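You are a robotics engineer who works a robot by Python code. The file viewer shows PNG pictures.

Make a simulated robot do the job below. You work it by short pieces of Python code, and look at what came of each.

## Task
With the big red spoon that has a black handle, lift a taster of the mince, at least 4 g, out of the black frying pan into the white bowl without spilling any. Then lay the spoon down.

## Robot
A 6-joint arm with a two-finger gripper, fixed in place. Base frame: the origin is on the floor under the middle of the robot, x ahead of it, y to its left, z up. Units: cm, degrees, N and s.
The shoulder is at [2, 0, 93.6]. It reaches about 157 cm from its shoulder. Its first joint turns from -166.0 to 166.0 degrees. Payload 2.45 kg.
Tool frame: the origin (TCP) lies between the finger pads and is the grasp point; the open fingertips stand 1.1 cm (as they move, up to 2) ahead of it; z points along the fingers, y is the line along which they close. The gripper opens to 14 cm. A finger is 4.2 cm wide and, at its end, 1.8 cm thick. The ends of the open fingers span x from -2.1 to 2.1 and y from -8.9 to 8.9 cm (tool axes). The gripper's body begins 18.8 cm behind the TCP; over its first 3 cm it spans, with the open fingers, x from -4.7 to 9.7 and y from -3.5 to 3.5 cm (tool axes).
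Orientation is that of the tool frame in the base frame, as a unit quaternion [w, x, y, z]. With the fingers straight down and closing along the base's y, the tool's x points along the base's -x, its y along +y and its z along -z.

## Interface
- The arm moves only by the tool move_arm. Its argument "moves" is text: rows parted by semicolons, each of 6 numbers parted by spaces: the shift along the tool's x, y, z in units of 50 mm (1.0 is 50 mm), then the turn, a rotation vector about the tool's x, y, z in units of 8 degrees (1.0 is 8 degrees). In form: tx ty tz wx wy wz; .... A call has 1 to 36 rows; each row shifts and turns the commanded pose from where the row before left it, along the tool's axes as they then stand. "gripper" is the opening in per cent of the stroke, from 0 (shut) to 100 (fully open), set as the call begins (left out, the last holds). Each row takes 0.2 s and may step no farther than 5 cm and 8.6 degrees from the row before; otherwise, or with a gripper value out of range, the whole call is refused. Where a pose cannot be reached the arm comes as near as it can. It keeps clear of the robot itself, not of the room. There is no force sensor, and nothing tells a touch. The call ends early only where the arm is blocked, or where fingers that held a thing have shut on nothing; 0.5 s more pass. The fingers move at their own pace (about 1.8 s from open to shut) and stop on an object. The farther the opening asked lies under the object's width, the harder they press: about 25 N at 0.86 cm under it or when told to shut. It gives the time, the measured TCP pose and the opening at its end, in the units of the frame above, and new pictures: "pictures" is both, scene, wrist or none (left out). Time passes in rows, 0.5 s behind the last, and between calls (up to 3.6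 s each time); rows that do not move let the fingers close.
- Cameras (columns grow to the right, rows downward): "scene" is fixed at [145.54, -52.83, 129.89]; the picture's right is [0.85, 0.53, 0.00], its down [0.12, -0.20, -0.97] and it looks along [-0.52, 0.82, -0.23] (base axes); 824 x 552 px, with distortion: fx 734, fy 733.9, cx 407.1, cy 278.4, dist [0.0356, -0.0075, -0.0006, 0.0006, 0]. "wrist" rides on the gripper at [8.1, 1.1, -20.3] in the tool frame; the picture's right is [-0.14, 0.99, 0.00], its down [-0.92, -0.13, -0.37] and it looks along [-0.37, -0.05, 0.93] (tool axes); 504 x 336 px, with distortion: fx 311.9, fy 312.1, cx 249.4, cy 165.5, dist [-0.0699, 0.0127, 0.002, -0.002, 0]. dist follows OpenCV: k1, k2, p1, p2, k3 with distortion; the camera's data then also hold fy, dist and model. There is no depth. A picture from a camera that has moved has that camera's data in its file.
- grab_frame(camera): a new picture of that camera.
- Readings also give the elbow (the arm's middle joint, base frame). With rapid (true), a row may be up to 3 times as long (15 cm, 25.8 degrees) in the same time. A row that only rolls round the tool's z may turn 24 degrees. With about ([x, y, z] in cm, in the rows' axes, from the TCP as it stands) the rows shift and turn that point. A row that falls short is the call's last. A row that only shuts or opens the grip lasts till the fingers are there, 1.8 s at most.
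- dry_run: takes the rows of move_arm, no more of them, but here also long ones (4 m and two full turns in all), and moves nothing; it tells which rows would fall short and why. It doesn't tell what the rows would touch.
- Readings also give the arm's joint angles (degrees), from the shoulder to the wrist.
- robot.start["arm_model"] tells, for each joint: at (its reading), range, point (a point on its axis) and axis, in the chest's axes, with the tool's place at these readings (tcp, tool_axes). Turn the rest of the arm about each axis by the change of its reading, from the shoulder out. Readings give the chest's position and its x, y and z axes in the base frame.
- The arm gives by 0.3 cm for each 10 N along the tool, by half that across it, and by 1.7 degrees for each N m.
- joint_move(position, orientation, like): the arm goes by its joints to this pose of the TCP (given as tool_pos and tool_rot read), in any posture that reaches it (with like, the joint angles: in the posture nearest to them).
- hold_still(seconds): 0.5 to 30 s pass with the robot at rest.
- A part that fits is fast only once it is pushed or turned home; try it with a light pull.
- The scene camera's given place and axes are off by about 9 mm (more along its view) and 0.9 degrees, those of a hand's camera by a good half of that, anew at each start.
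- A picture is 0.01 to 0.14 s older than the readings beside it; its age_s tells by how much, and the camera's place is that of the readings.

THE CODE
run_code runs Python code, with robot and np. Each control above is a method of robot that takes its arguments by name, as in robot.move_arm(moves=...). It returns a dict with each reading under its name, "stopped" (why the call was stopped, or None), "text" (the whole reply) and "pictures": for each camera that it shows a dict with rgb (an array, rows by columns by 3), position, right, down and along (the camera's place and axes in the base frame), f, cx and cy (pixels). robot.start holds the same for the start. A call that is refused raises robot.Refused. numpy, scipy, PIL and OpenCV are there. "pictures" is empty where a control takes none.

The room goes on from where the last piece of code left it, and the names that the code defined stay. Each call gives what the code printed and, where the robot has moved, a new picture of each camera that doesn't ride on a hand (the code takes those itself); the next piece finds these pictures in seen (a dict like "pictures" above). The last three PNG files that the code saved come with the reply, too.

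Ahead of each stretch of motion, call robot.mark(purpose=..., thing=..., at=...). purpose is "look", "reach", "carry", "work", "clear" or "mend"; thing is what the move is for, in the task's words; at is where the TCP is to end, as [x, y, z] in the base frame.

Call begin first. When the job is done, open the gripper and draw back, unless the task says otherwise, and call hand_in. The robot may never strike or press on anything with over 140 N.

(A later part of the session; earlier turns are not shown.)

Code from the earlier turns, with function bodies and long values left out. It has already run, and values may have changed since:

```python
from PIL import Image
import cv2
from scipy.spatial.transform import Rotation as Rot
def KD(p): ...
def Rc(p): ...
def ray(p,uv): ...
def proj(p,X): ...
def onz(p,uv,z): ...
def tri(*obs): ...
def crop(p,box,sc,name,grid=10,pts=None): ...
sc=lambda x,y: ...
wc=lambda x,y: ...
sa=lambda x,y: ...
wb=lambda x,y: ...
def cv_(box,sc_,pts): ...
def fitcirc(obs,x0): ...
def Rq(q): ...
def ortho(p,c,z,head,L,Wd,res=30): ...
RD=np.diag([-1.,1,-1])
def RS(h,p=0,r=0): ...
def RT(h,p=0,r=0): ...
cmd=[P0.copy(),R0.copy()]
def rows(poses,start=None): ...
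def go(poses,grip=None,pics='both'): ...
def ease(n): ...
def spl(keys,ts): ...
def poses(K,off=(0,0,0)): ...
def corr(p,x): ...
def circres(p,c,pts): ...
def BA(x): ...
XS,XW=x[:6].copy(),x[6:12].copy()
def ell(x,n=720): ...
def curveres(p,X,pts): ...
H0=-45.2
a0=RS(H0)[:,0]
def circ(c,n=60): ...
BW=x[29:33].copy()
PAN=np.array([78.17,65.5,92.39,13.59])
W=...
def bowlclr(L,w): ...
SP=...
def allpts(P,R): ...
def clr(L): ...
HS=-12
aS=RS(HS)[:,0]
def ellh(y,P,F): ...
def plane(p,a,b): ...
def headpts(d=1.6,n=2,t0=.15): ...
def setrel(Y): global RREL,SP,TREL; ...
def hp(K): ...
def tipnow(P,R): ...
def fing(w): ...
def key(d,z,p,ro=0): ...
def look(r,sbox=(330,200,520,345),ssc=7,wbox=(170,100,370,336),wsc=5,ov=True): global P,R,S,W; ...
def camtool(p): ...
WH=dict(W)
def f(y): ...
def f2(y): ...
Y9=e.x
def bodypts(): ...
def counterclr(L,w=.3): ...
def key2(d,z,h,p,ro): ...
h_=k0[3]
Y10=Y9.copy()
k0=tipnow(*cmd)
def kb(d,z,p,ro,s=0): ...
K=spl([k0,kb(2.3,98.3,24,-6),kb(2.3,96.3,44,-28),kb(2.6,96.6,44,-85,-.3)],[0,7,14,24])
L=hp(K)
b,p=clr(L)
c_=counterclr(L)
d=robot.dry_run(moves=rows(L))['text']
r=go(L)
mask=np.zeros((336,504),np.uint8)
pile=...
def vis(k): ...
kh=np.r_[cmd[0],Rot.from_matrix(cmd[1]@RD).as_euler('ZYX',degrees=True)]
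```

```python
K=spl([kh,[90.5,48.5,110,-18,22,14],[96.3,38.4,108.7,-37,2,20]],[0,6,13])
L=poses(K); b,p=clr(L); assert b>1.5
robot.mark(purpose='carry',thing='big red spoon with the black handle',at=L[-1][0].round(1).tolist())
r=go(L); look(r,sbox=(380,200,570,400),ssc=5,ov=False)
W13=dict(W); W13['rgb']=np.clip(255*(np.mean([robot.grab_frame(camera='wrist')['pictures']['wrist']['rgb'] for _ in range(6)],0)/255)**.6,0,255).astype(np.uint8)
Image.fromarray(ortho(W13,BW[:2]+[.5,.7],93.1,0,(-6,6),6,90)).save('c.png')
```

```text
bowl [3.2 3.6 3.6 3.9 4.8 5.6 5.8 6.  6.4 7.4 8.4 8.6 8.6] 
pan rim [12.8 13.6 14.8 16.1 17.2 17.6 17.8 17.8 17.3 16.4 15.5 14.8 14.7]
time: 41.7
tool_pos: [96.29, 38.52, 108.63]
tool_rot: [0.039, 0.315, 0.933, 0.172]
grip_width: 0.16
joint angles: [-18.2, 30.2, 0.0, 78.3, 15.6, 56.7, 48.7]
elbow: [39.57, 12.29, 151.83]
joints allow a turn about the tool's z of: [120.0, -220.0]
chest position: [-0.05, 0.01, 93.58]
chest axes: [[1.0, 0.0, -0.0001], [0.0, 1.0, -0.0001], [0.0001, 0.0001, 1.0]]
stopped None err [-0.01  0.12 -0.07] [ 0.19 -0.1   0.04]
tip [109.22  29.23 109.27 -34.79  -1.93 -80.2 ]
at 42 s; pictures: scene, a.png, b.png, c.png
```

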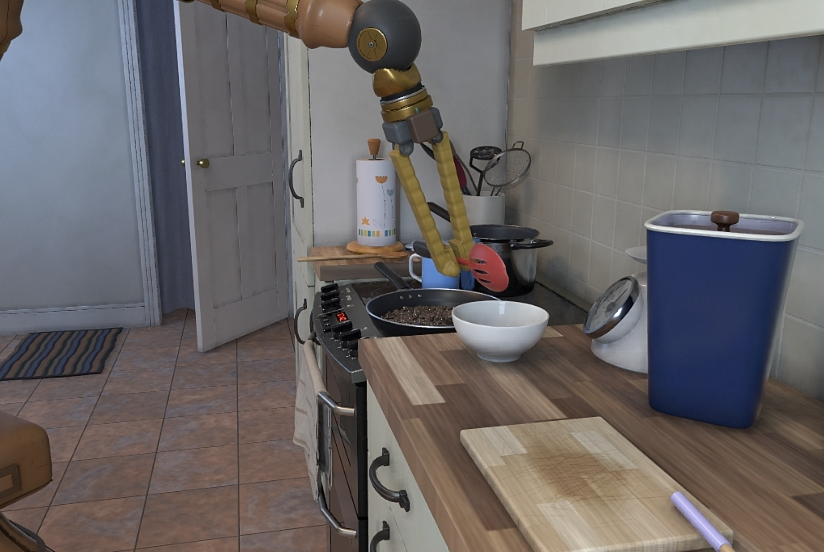

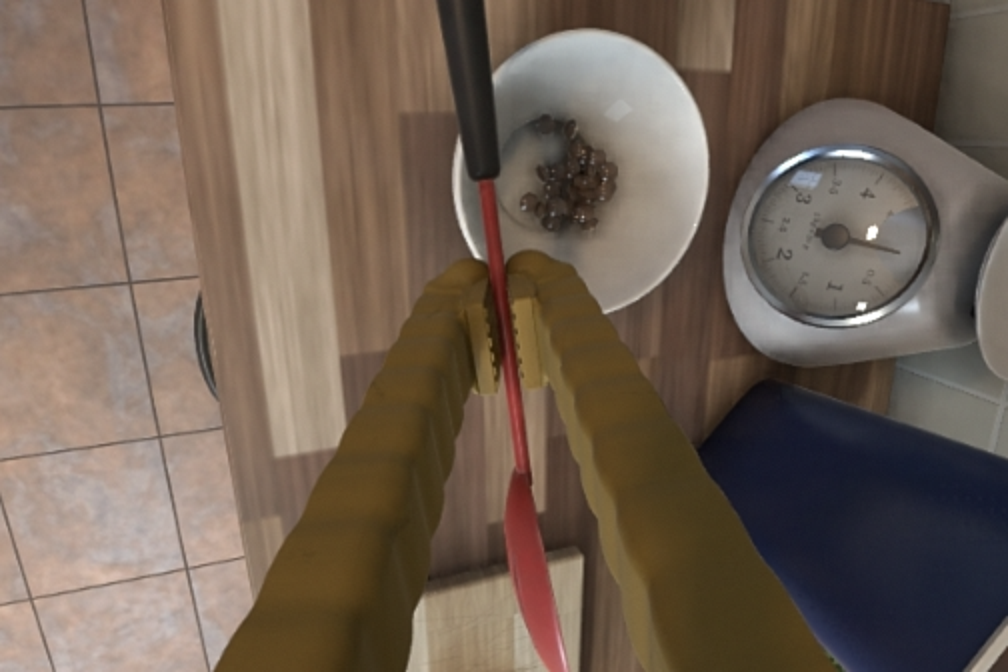

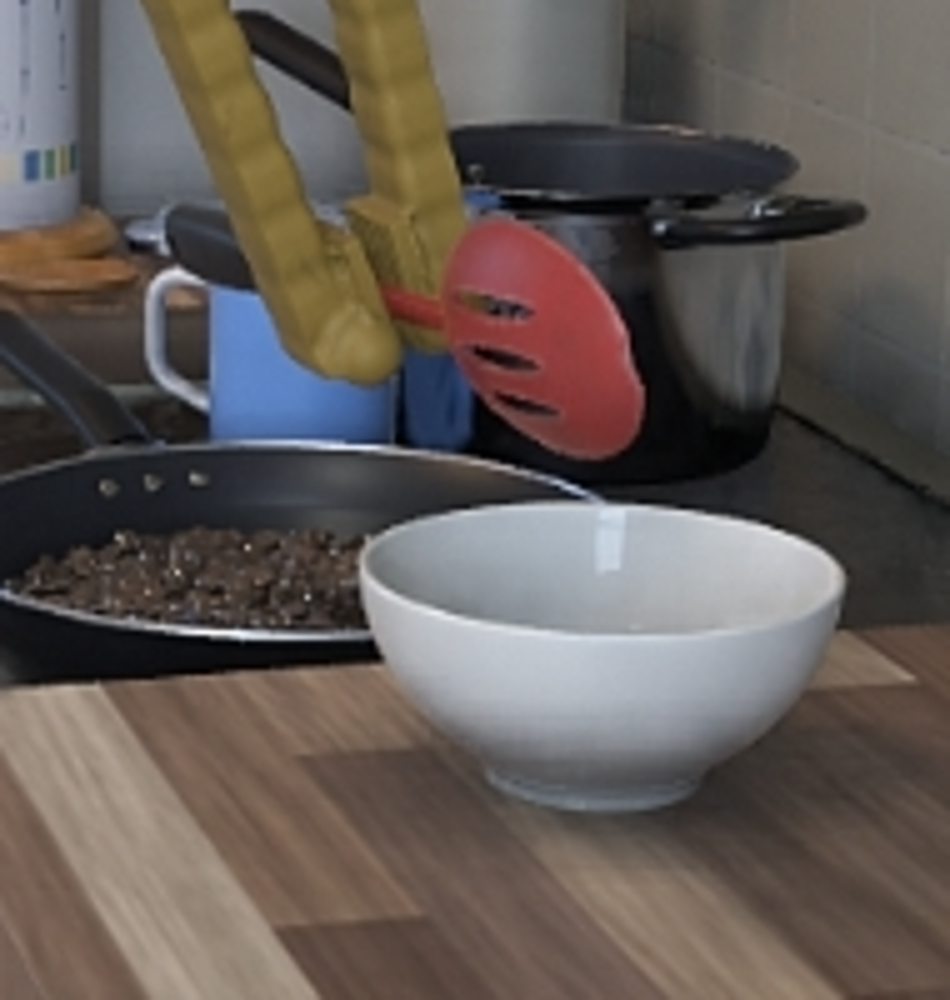

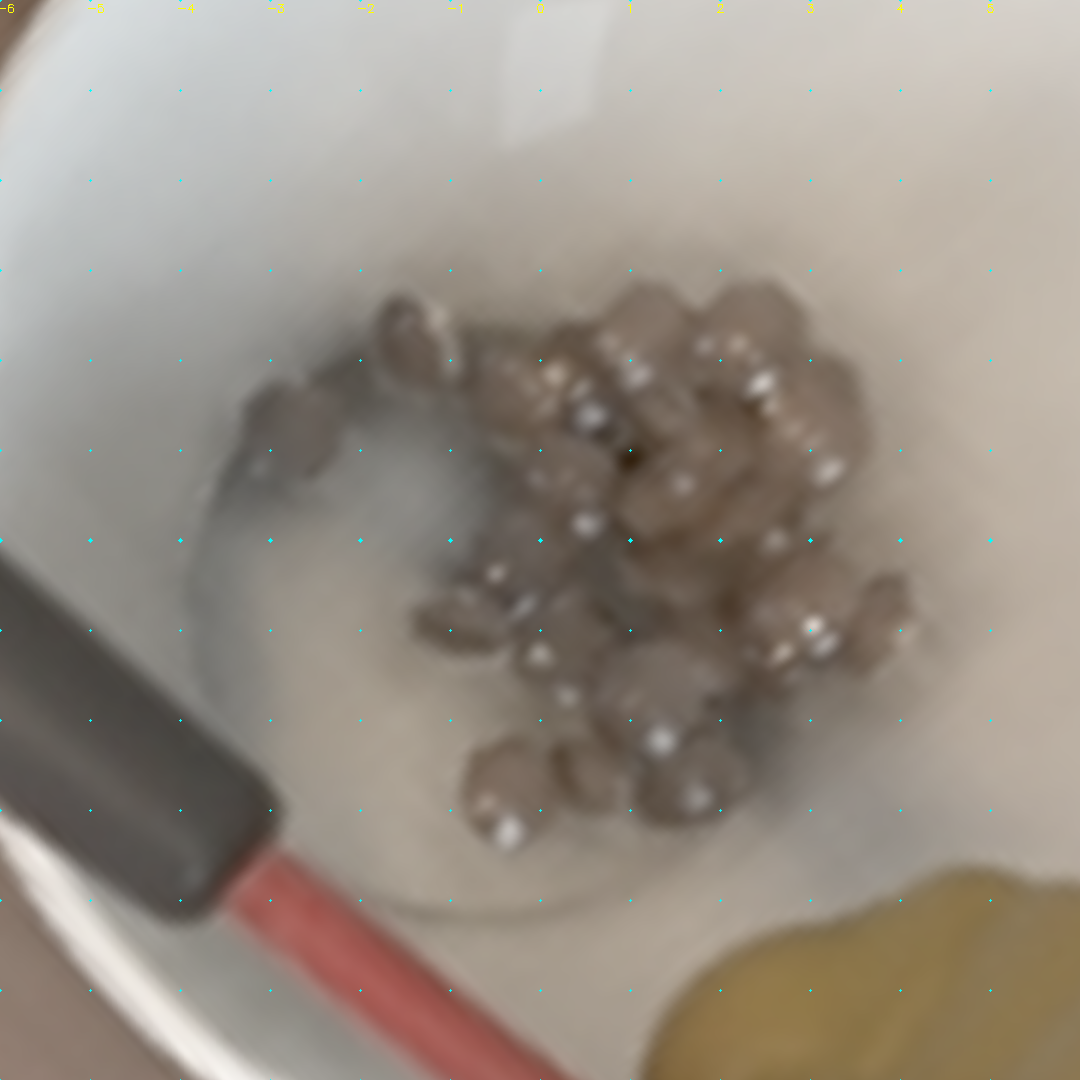

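```python
s0=RS(H0)[:,1]; D=np.array([85.6,42.15,95.15])+15*a0+1.5*s0
k1=np.array([96.3,38.4,108.7,-37,2,20])
K=spl([k1,[D[0],D[1]+.2,100.5,-46,1.5,40],[*D,-47,1.2,45]],[0,6,12])
L=poses(K); b,p=clr(L); X=L[-1][0]+SP@(L[-1][1]@RD).T; print(D,'handle low',X[:96,2].min(),'head low',X[96:,2].min()); assert b>1.5
robot.mark(purpose='carry',thing='big red spoon with the black handle',at=D.round(1).tolist())
r=go(L); look(r,sbox=(370,310,510,430),ssc=8,ov=False)
```

```text
bowl [8.2 7.2 5.8 4.5 3.6 3.2 3.2 3.4 3.6 3.8 4.  4. ] 
pan rim [14.3 13.3 12.2 11.1 10.2  9.5  8.8  8.2  7.7  7.4  7.2  7.2]
[97.23 32.56 95.15] handle low 93.51405165492048 head low 93.01711533964074
time: 44.5
tool_pos: [97.31, 32.59, 95.1]
tool_rot: [0.143, 0.37, 0.846, 0.357]
grip_width: 0.16
joint angles: [-11.9, 28.9, 0.0, 105.3, 76.8, 23.1, -8.2]
elbow: [39.36, 8.19, 152.5]
joints allow a turn about the tool's z of: [180.0, -160.0]
chest position: [-0.05, 0.01, 93.58]
chest axes: [[1.0, 0.0, -0.0001], [0.0, 1.0, 0.0], [0.0001, 0.0, 1.0]]
stopped None err [ 0.08  0.03 -0.05] [ 0.2  -0.1   0.28]
tip [108.08  20.88  95.99 -46.44  -3.24 -55.21]
at 45 s; pictures: scene, a.png, b.png, c.png
```

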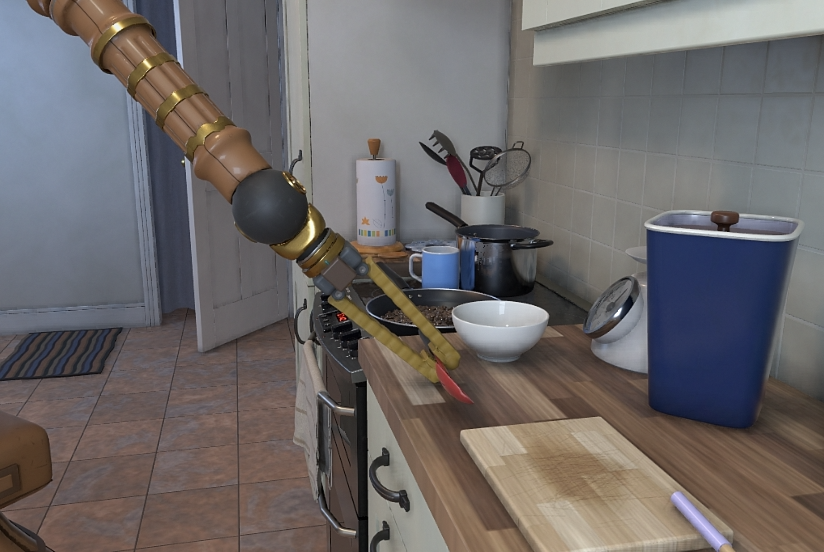

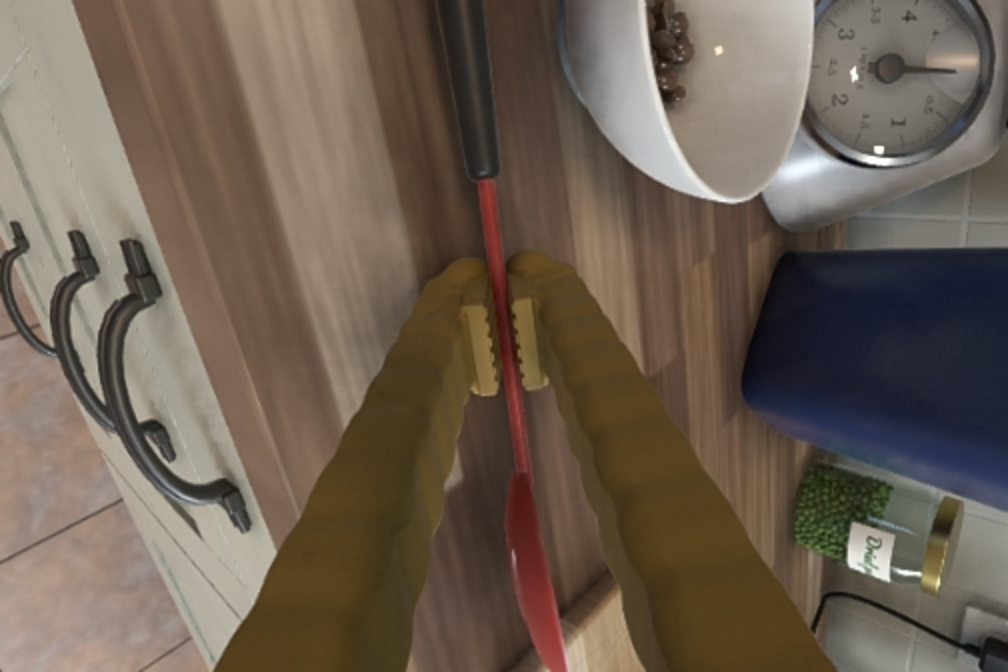

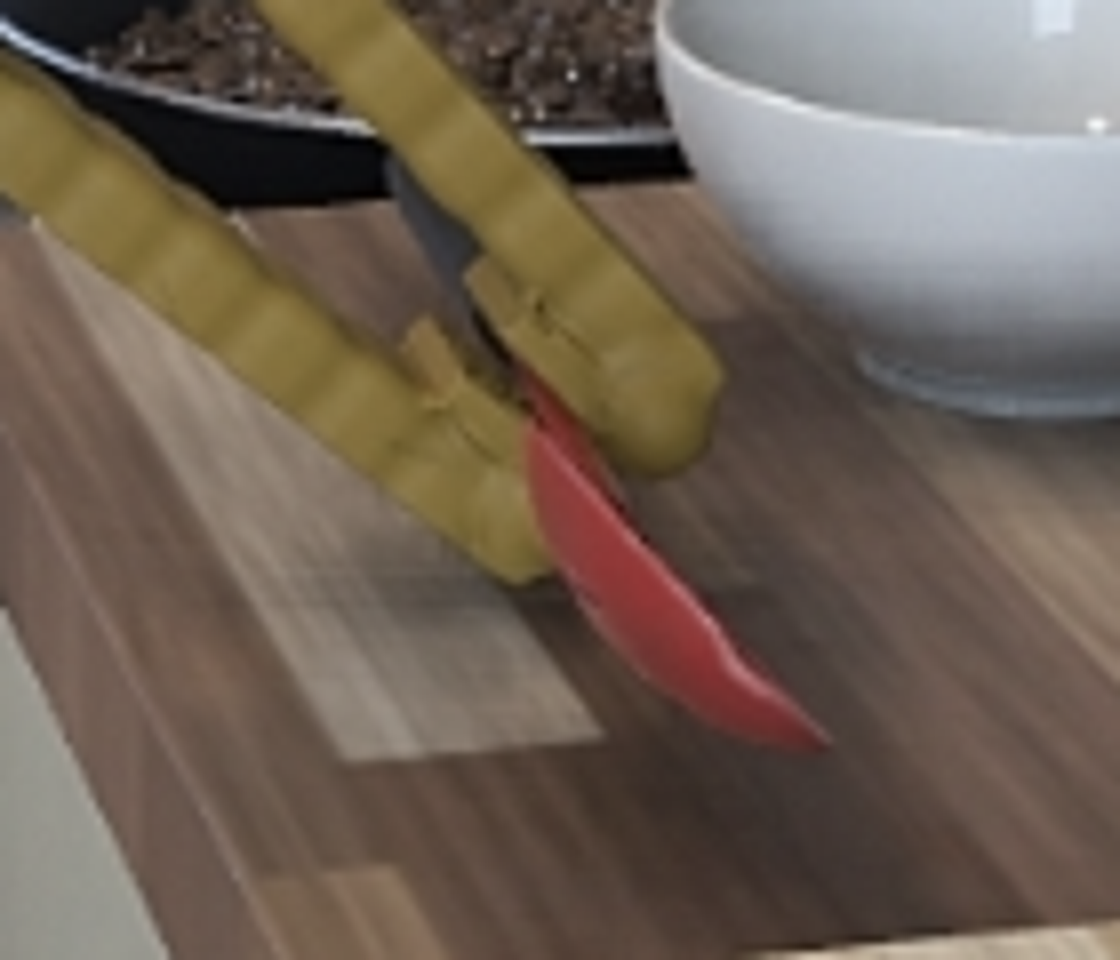

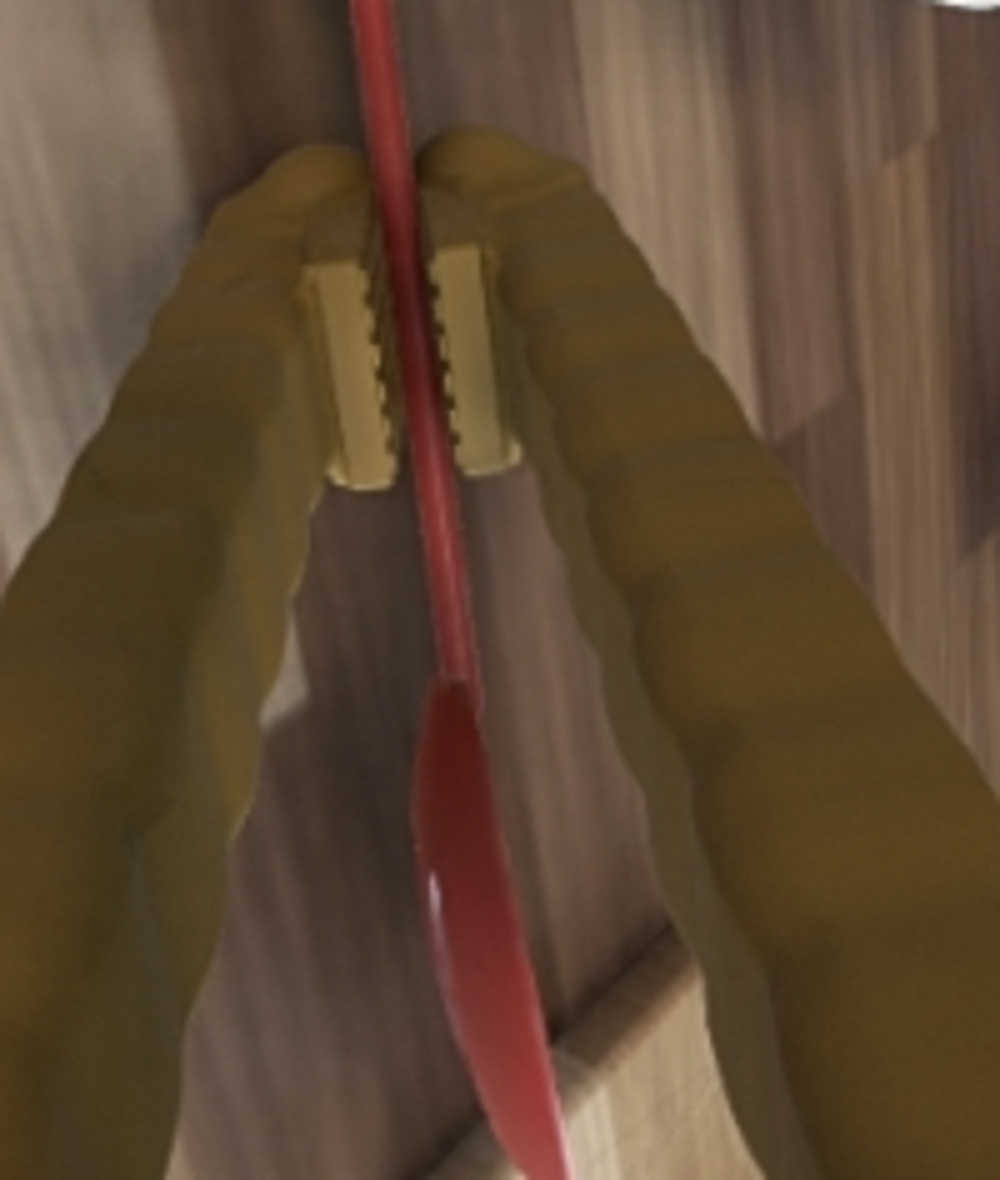

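```python
robot.mark(purpose='clear',thing='big red spoon with the black handle',at=D.round(1).tolist())
r=go([(cmd[0],cmd[1])]*2,grip=10); look(r,sbox=(370,310,510,430),ssc=8,ov=False)
```

```text
time: 45.5
tool_pos: [97.35, 32.61, 95.11]
tool_rot: [0.143, 0.37, 0.846, 0.357]
grip_width: 1.4
joint angles: [-11.9, 28.9, 0.0, 105.3, 76.6, 23.1, -8.0]
elbow: [39.36, 8.19, 152.5]
joints allow a turn about the tool's z of: [180.0, -160.0]
chest position: [-0.05, 0.01, 93.58]
chest axes: [[1.0, 0.0, -0.0001], [0.0, 1.0, 0.0], [0.0001, 0.0, 1.0]]
stopped None err [ 0.12  0.05 -0.04] [ 0.2  -0.1   0.28]
tip [108.12  20.9   96.   -46.44  -3.24 -55.21]
at 46 s; pictures: scene, a.png, b.png, c.png
```

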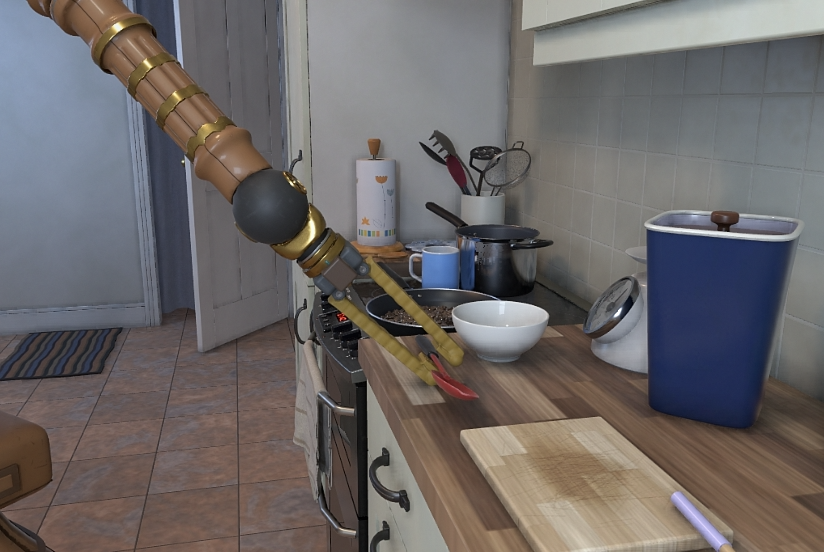

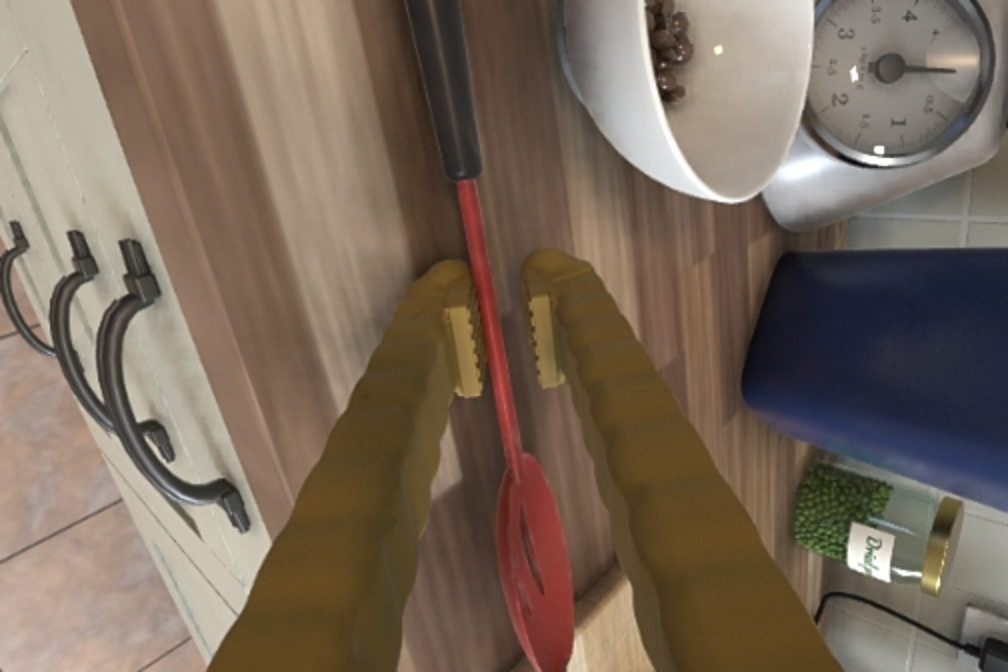

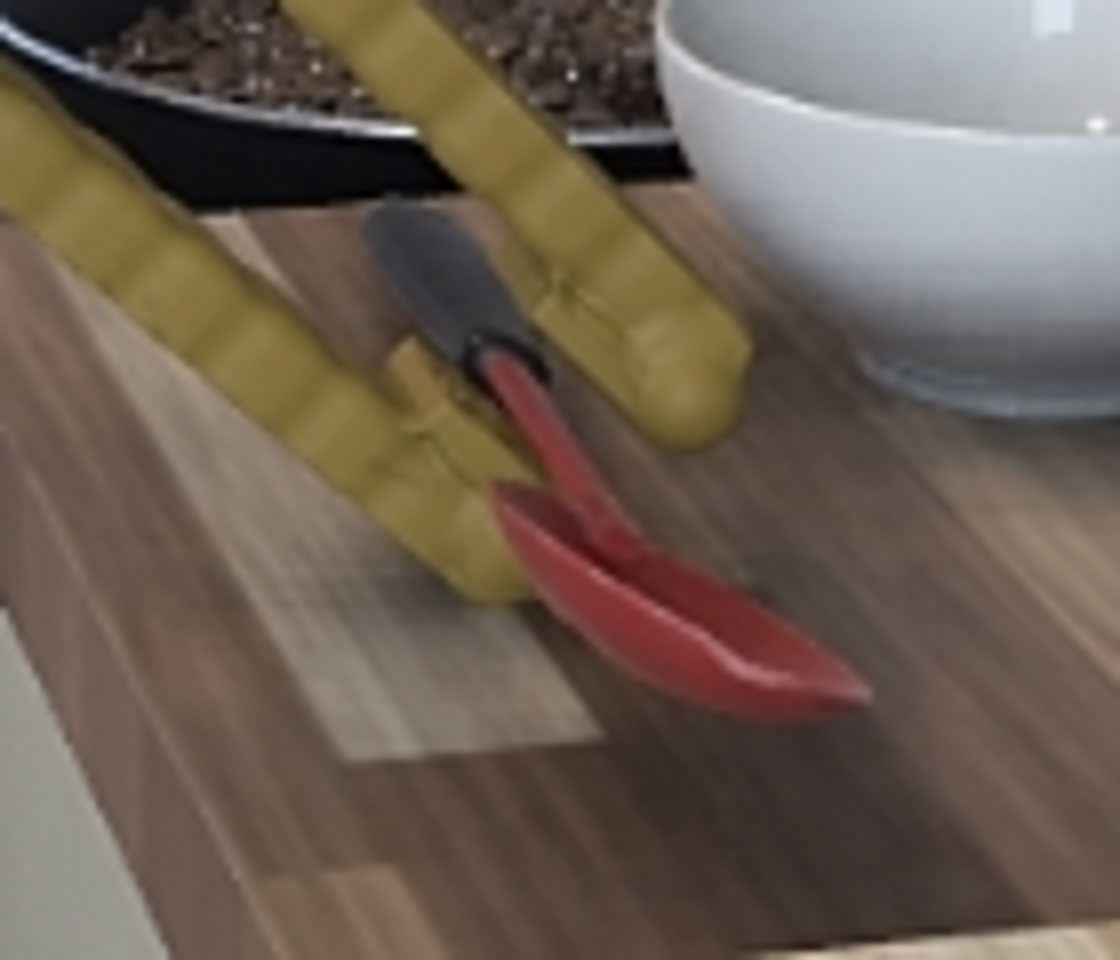

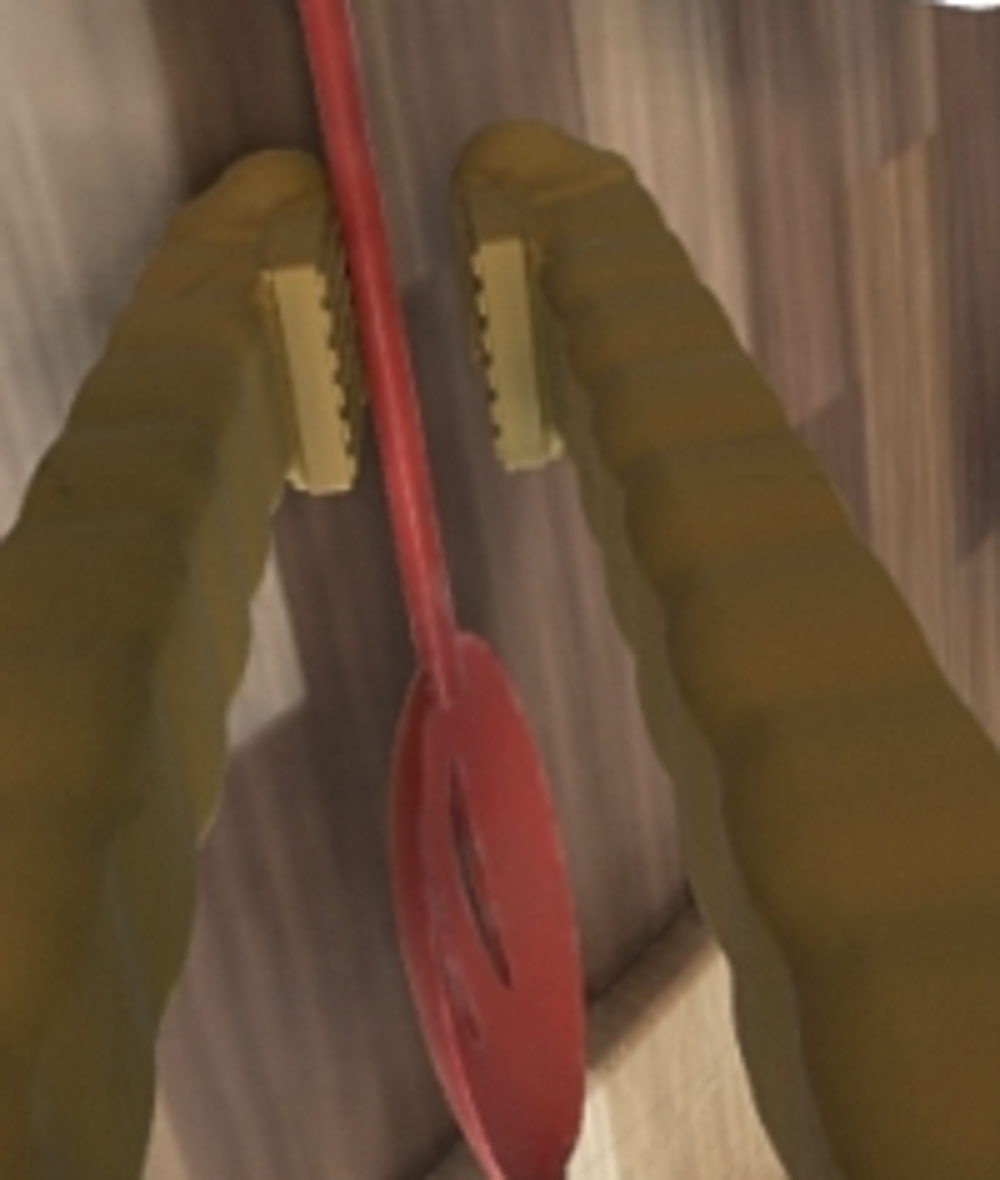

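```python
w_=3.1; K=[]
for t in np.r_[0,ease(8)]:
    ro=45-37*t; q=np.radians(ro)
    z=92.15+max((w_/2+1.22)*np.sin(q)+1.05*np.cos(q)+.97,(w_/2+2.75)*np.sin(q)+np.cos(q))
    s_=-1.2-.3*t+(w_/2+1.22)*np.cos(q)-1.05*np.sin(q)
    K.append([*(D[:2]+s_*s0[:2]),z,-47,1.2*(1-t),ro])
for t in ease(4): K.append([*K[8][:2],K[8][2]+5.5*t,-47,0,8-3*t])
K=np.array(K); L=poses(K); print(K[:,2],bowlclr(L,w_))
robot.mark(purpose='clear',thing='big red spoon with the black handle',at=K[-1,:3].round(1).tolist())
r=go(L,grip=22); look(r,sbox=(370,280,530,430),ssc=7,ov=False)
```

```text
[ 95.9   95.83  95.68  95.52  95.3   95.04  94.8   94.62  94.55  95.4   97.3   99.19 100.05] [3.12 3.04 2.82 2.56 2.33 2.17 2.09 2.06 2.06 2.07 2.08 2.09 2.11]
time: 48.5
tool_pos: [97.91, 33.37, 99.97]
tool_rot: [0.02, 0.398, 0.916, 0.039]
grip_width: 3.05
joint angles: [-18.5, 36.9, 0.0, 73.7, 2.2, 64.7, 64.7]
elbow: [45.71, 14.88, 146.76]
joints allow a turn about the tool's z of: [100.0, -230.0]
chest position: [-0.05, 0.01, 93.58]
chest axes: [[1.0, 0.0, -0.0001], [0.0, 1.0, -0.0001], [0.0001, 0.0001, 1.0]]
stopped None err [-0.1   0.03 -0.08] [-0.22 -0.23  0.02]
tip [109.22  22.21 101.13 -43.86  -3.58 -95.5 ]
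at 49 s; pictures: scene, a.png, b.png, c.png
```

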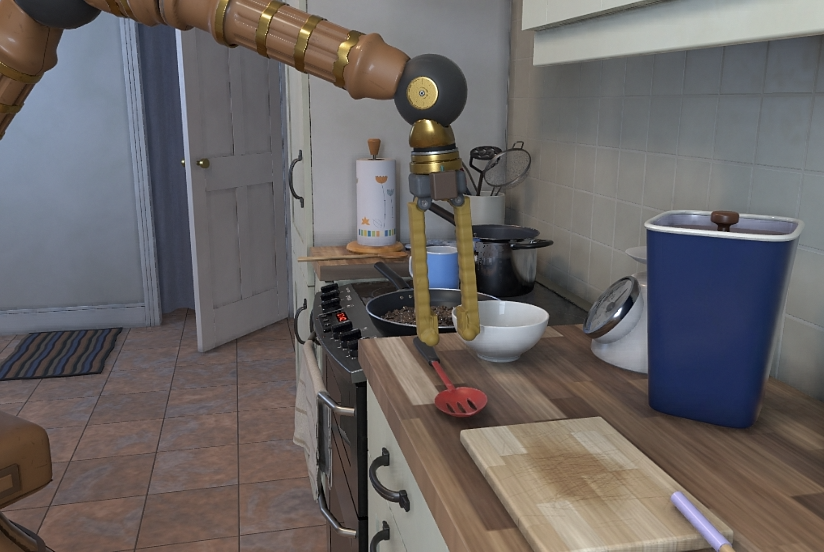

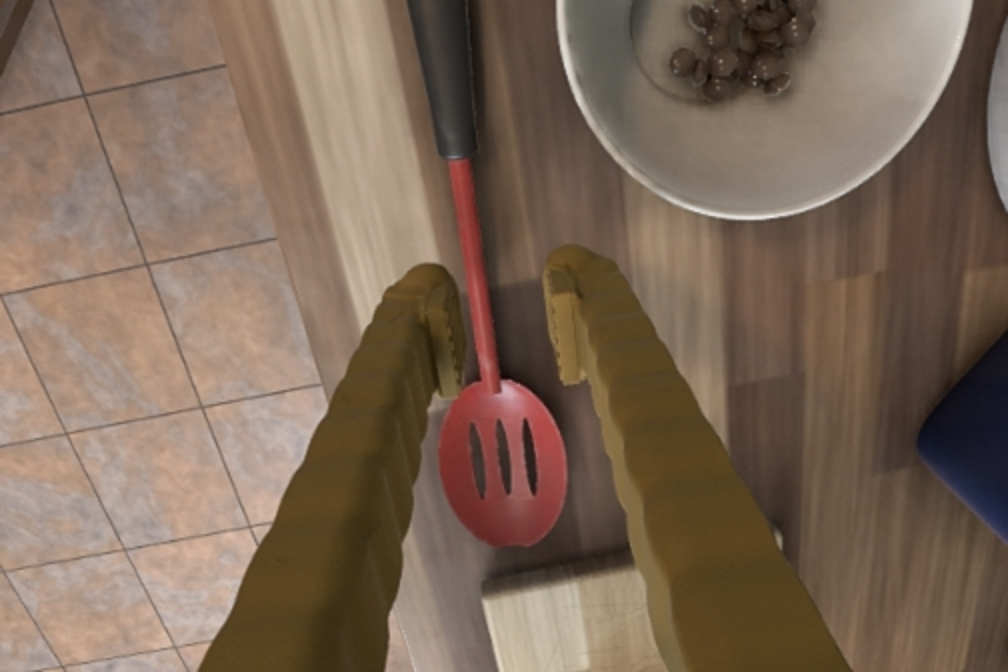

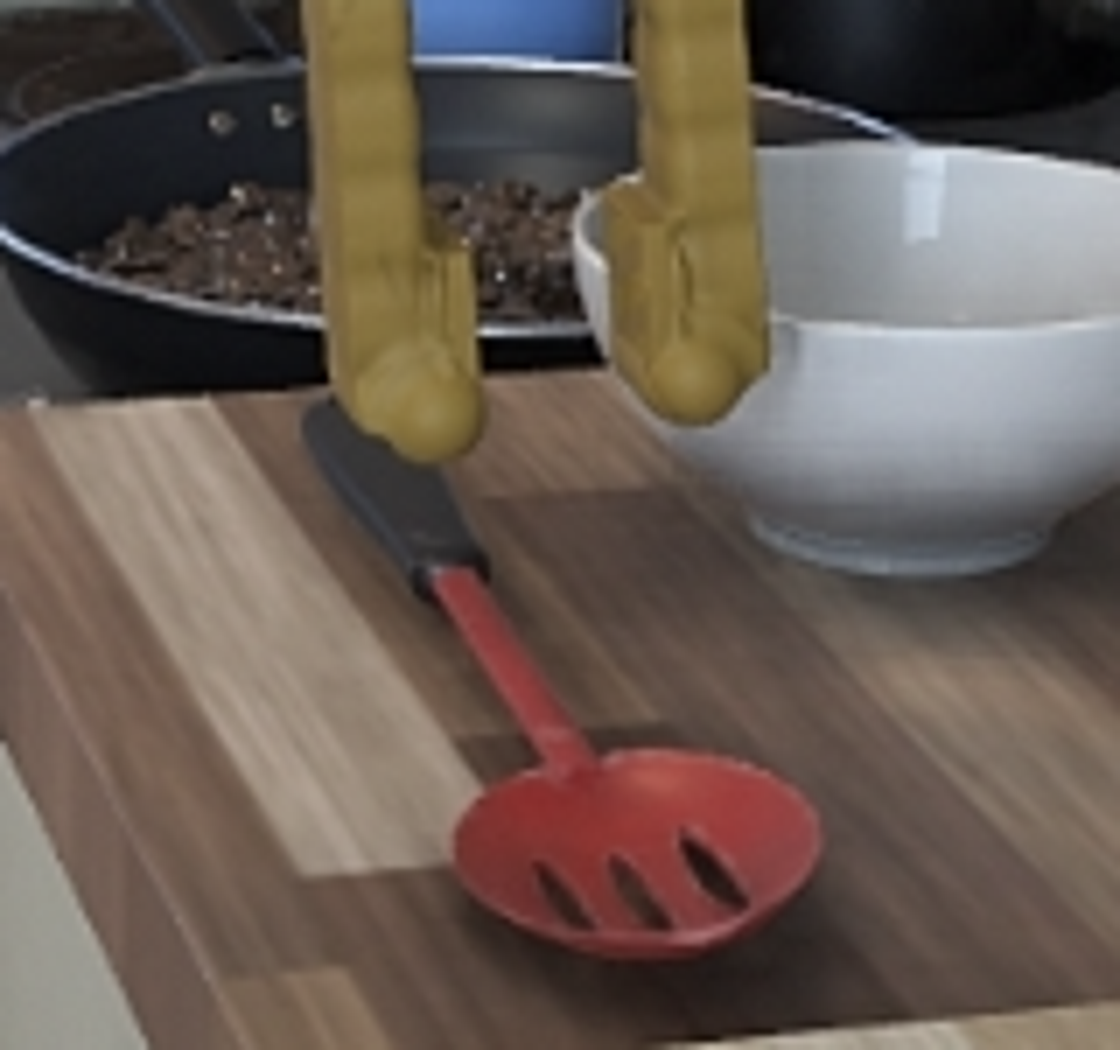

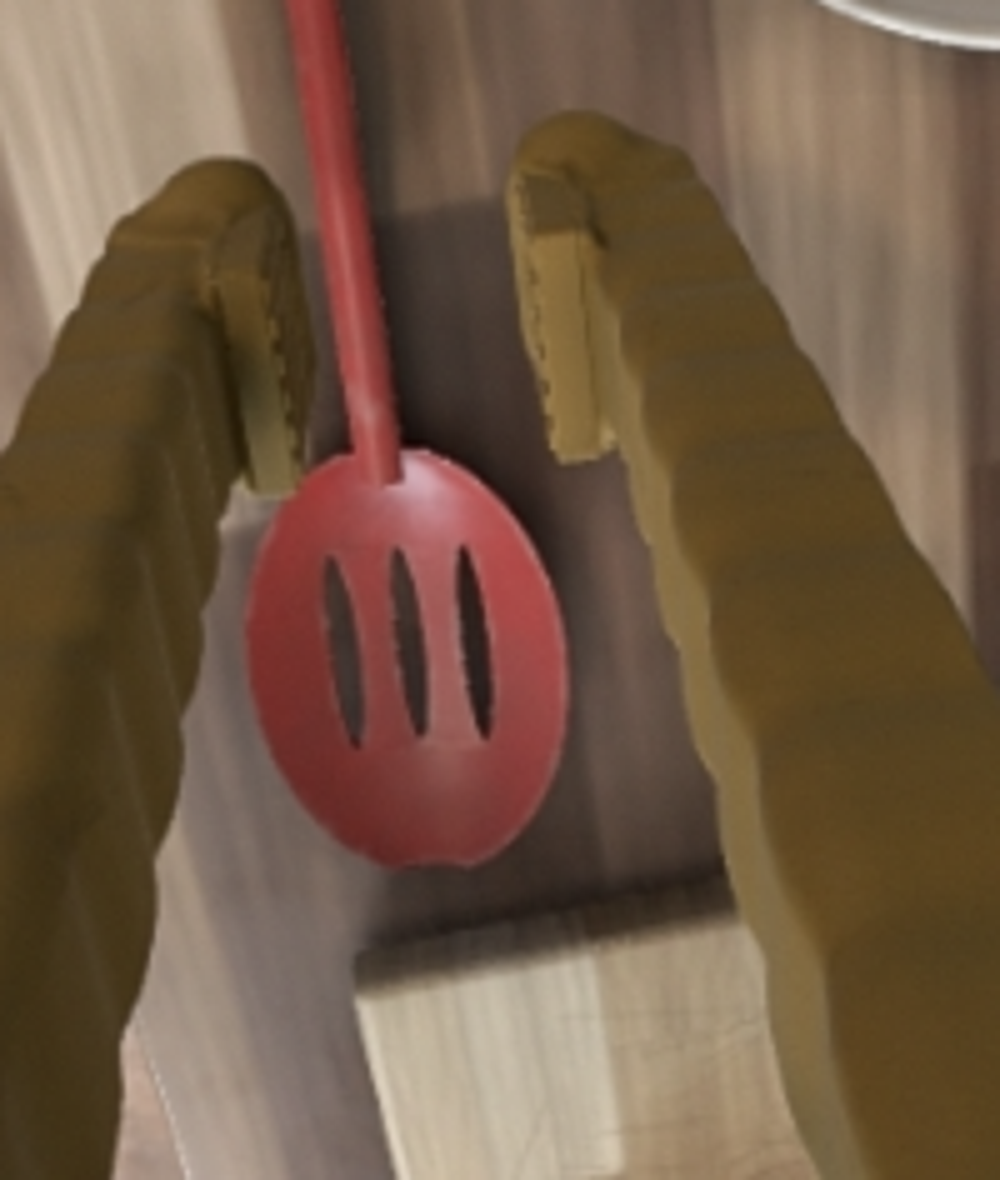

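```python
W14=W
K=spl([K[-1],[92,35,110,-44,0,3],[76,46,120,-35,0,0]],[0,4,11]); L=poses(K)
robot.mark(purpose='clear',thing='big red spoon with the black handle',at=[76,46,120])
r=go(L,grip=100)
S=corr(r['pictures']['scene'],XS); W=corr(r['pictures']['wrist'],XW)
W['rgb']=np.clip(255*(np.mean([robot.grab_frame(camera='wrist')['pictures']['wrist']['rgb'] for _ in range(4)],0)/255)**.7,0,255).astype(np.uint8)
crop(W,(0,0,504,336),3,'a.png',grid=0,pts=np.vstack([proj(W,circ(PAN,30)),proj(W,circ(BW,20))]))
Image.fromarray(ortho(W14,BW[:2]+[.5,.7],93.1,0,(-5,6),5,90)).save('b.png')
```

```text
time: 51.3
tool_pos: [75.85, 45.93, 120.05]
tool_rot: [0.0, 0.3, 0.954, 0.0]
grip_width: 14.0
joint angles: [-31.9, 23.3, 0.0, 75.9, -0.1, 80.9, 66.8]
elbow: [29.33, 16.87, 156.02]
joints allow a turn about the tool's z of: [100.0, -240.0]
chest position: [-0.05, 0.01, 93.58]
chest axes: [[1.0, 0.0, -0.0001], [0.0, 1.0, -0.0001], [0.0001, 0.0001, 1.0]]
stopped None err [-0.15 -0.07  0.05] [0.   0.   0.09]
at 51 s; pictures: scene, a.png, b.png
```

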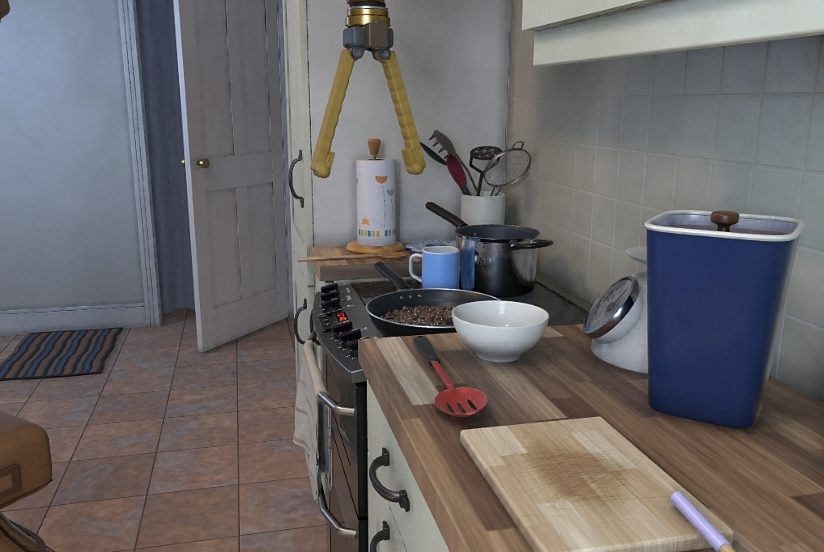

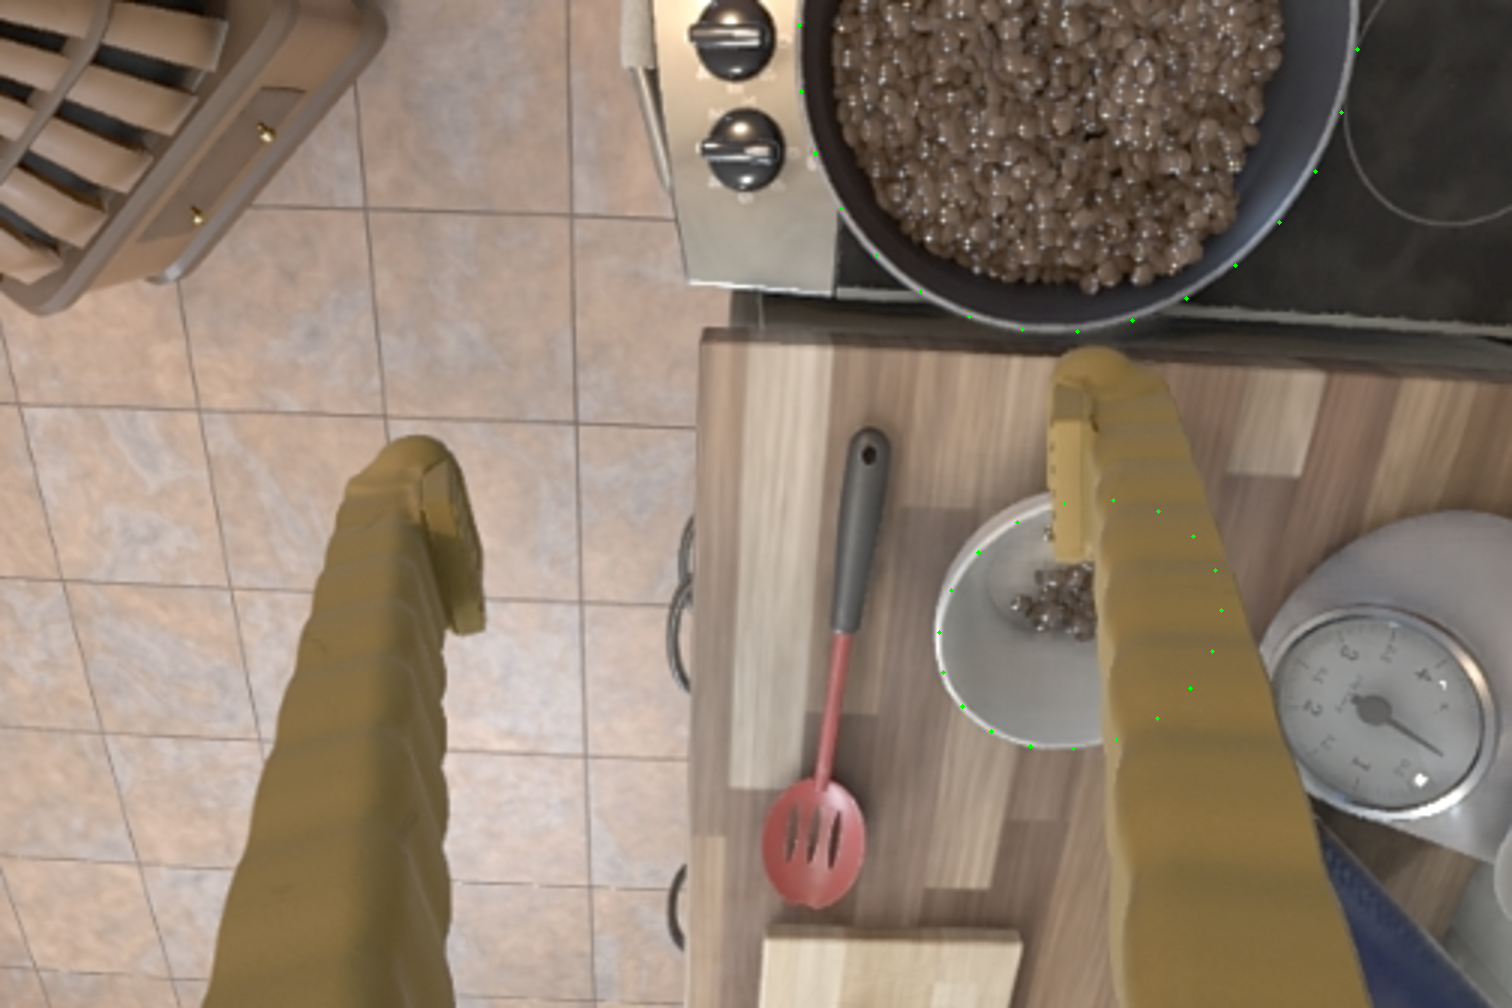

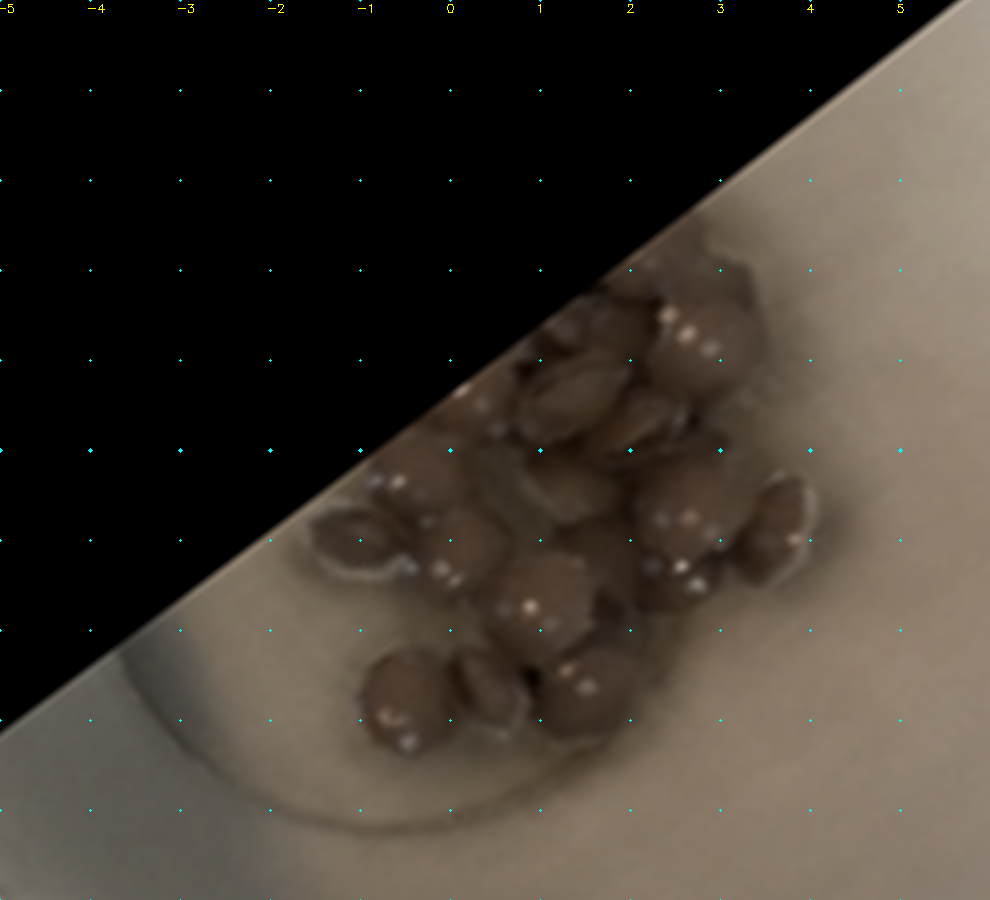

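Request:
hand_in()

```text
Handed in.
```

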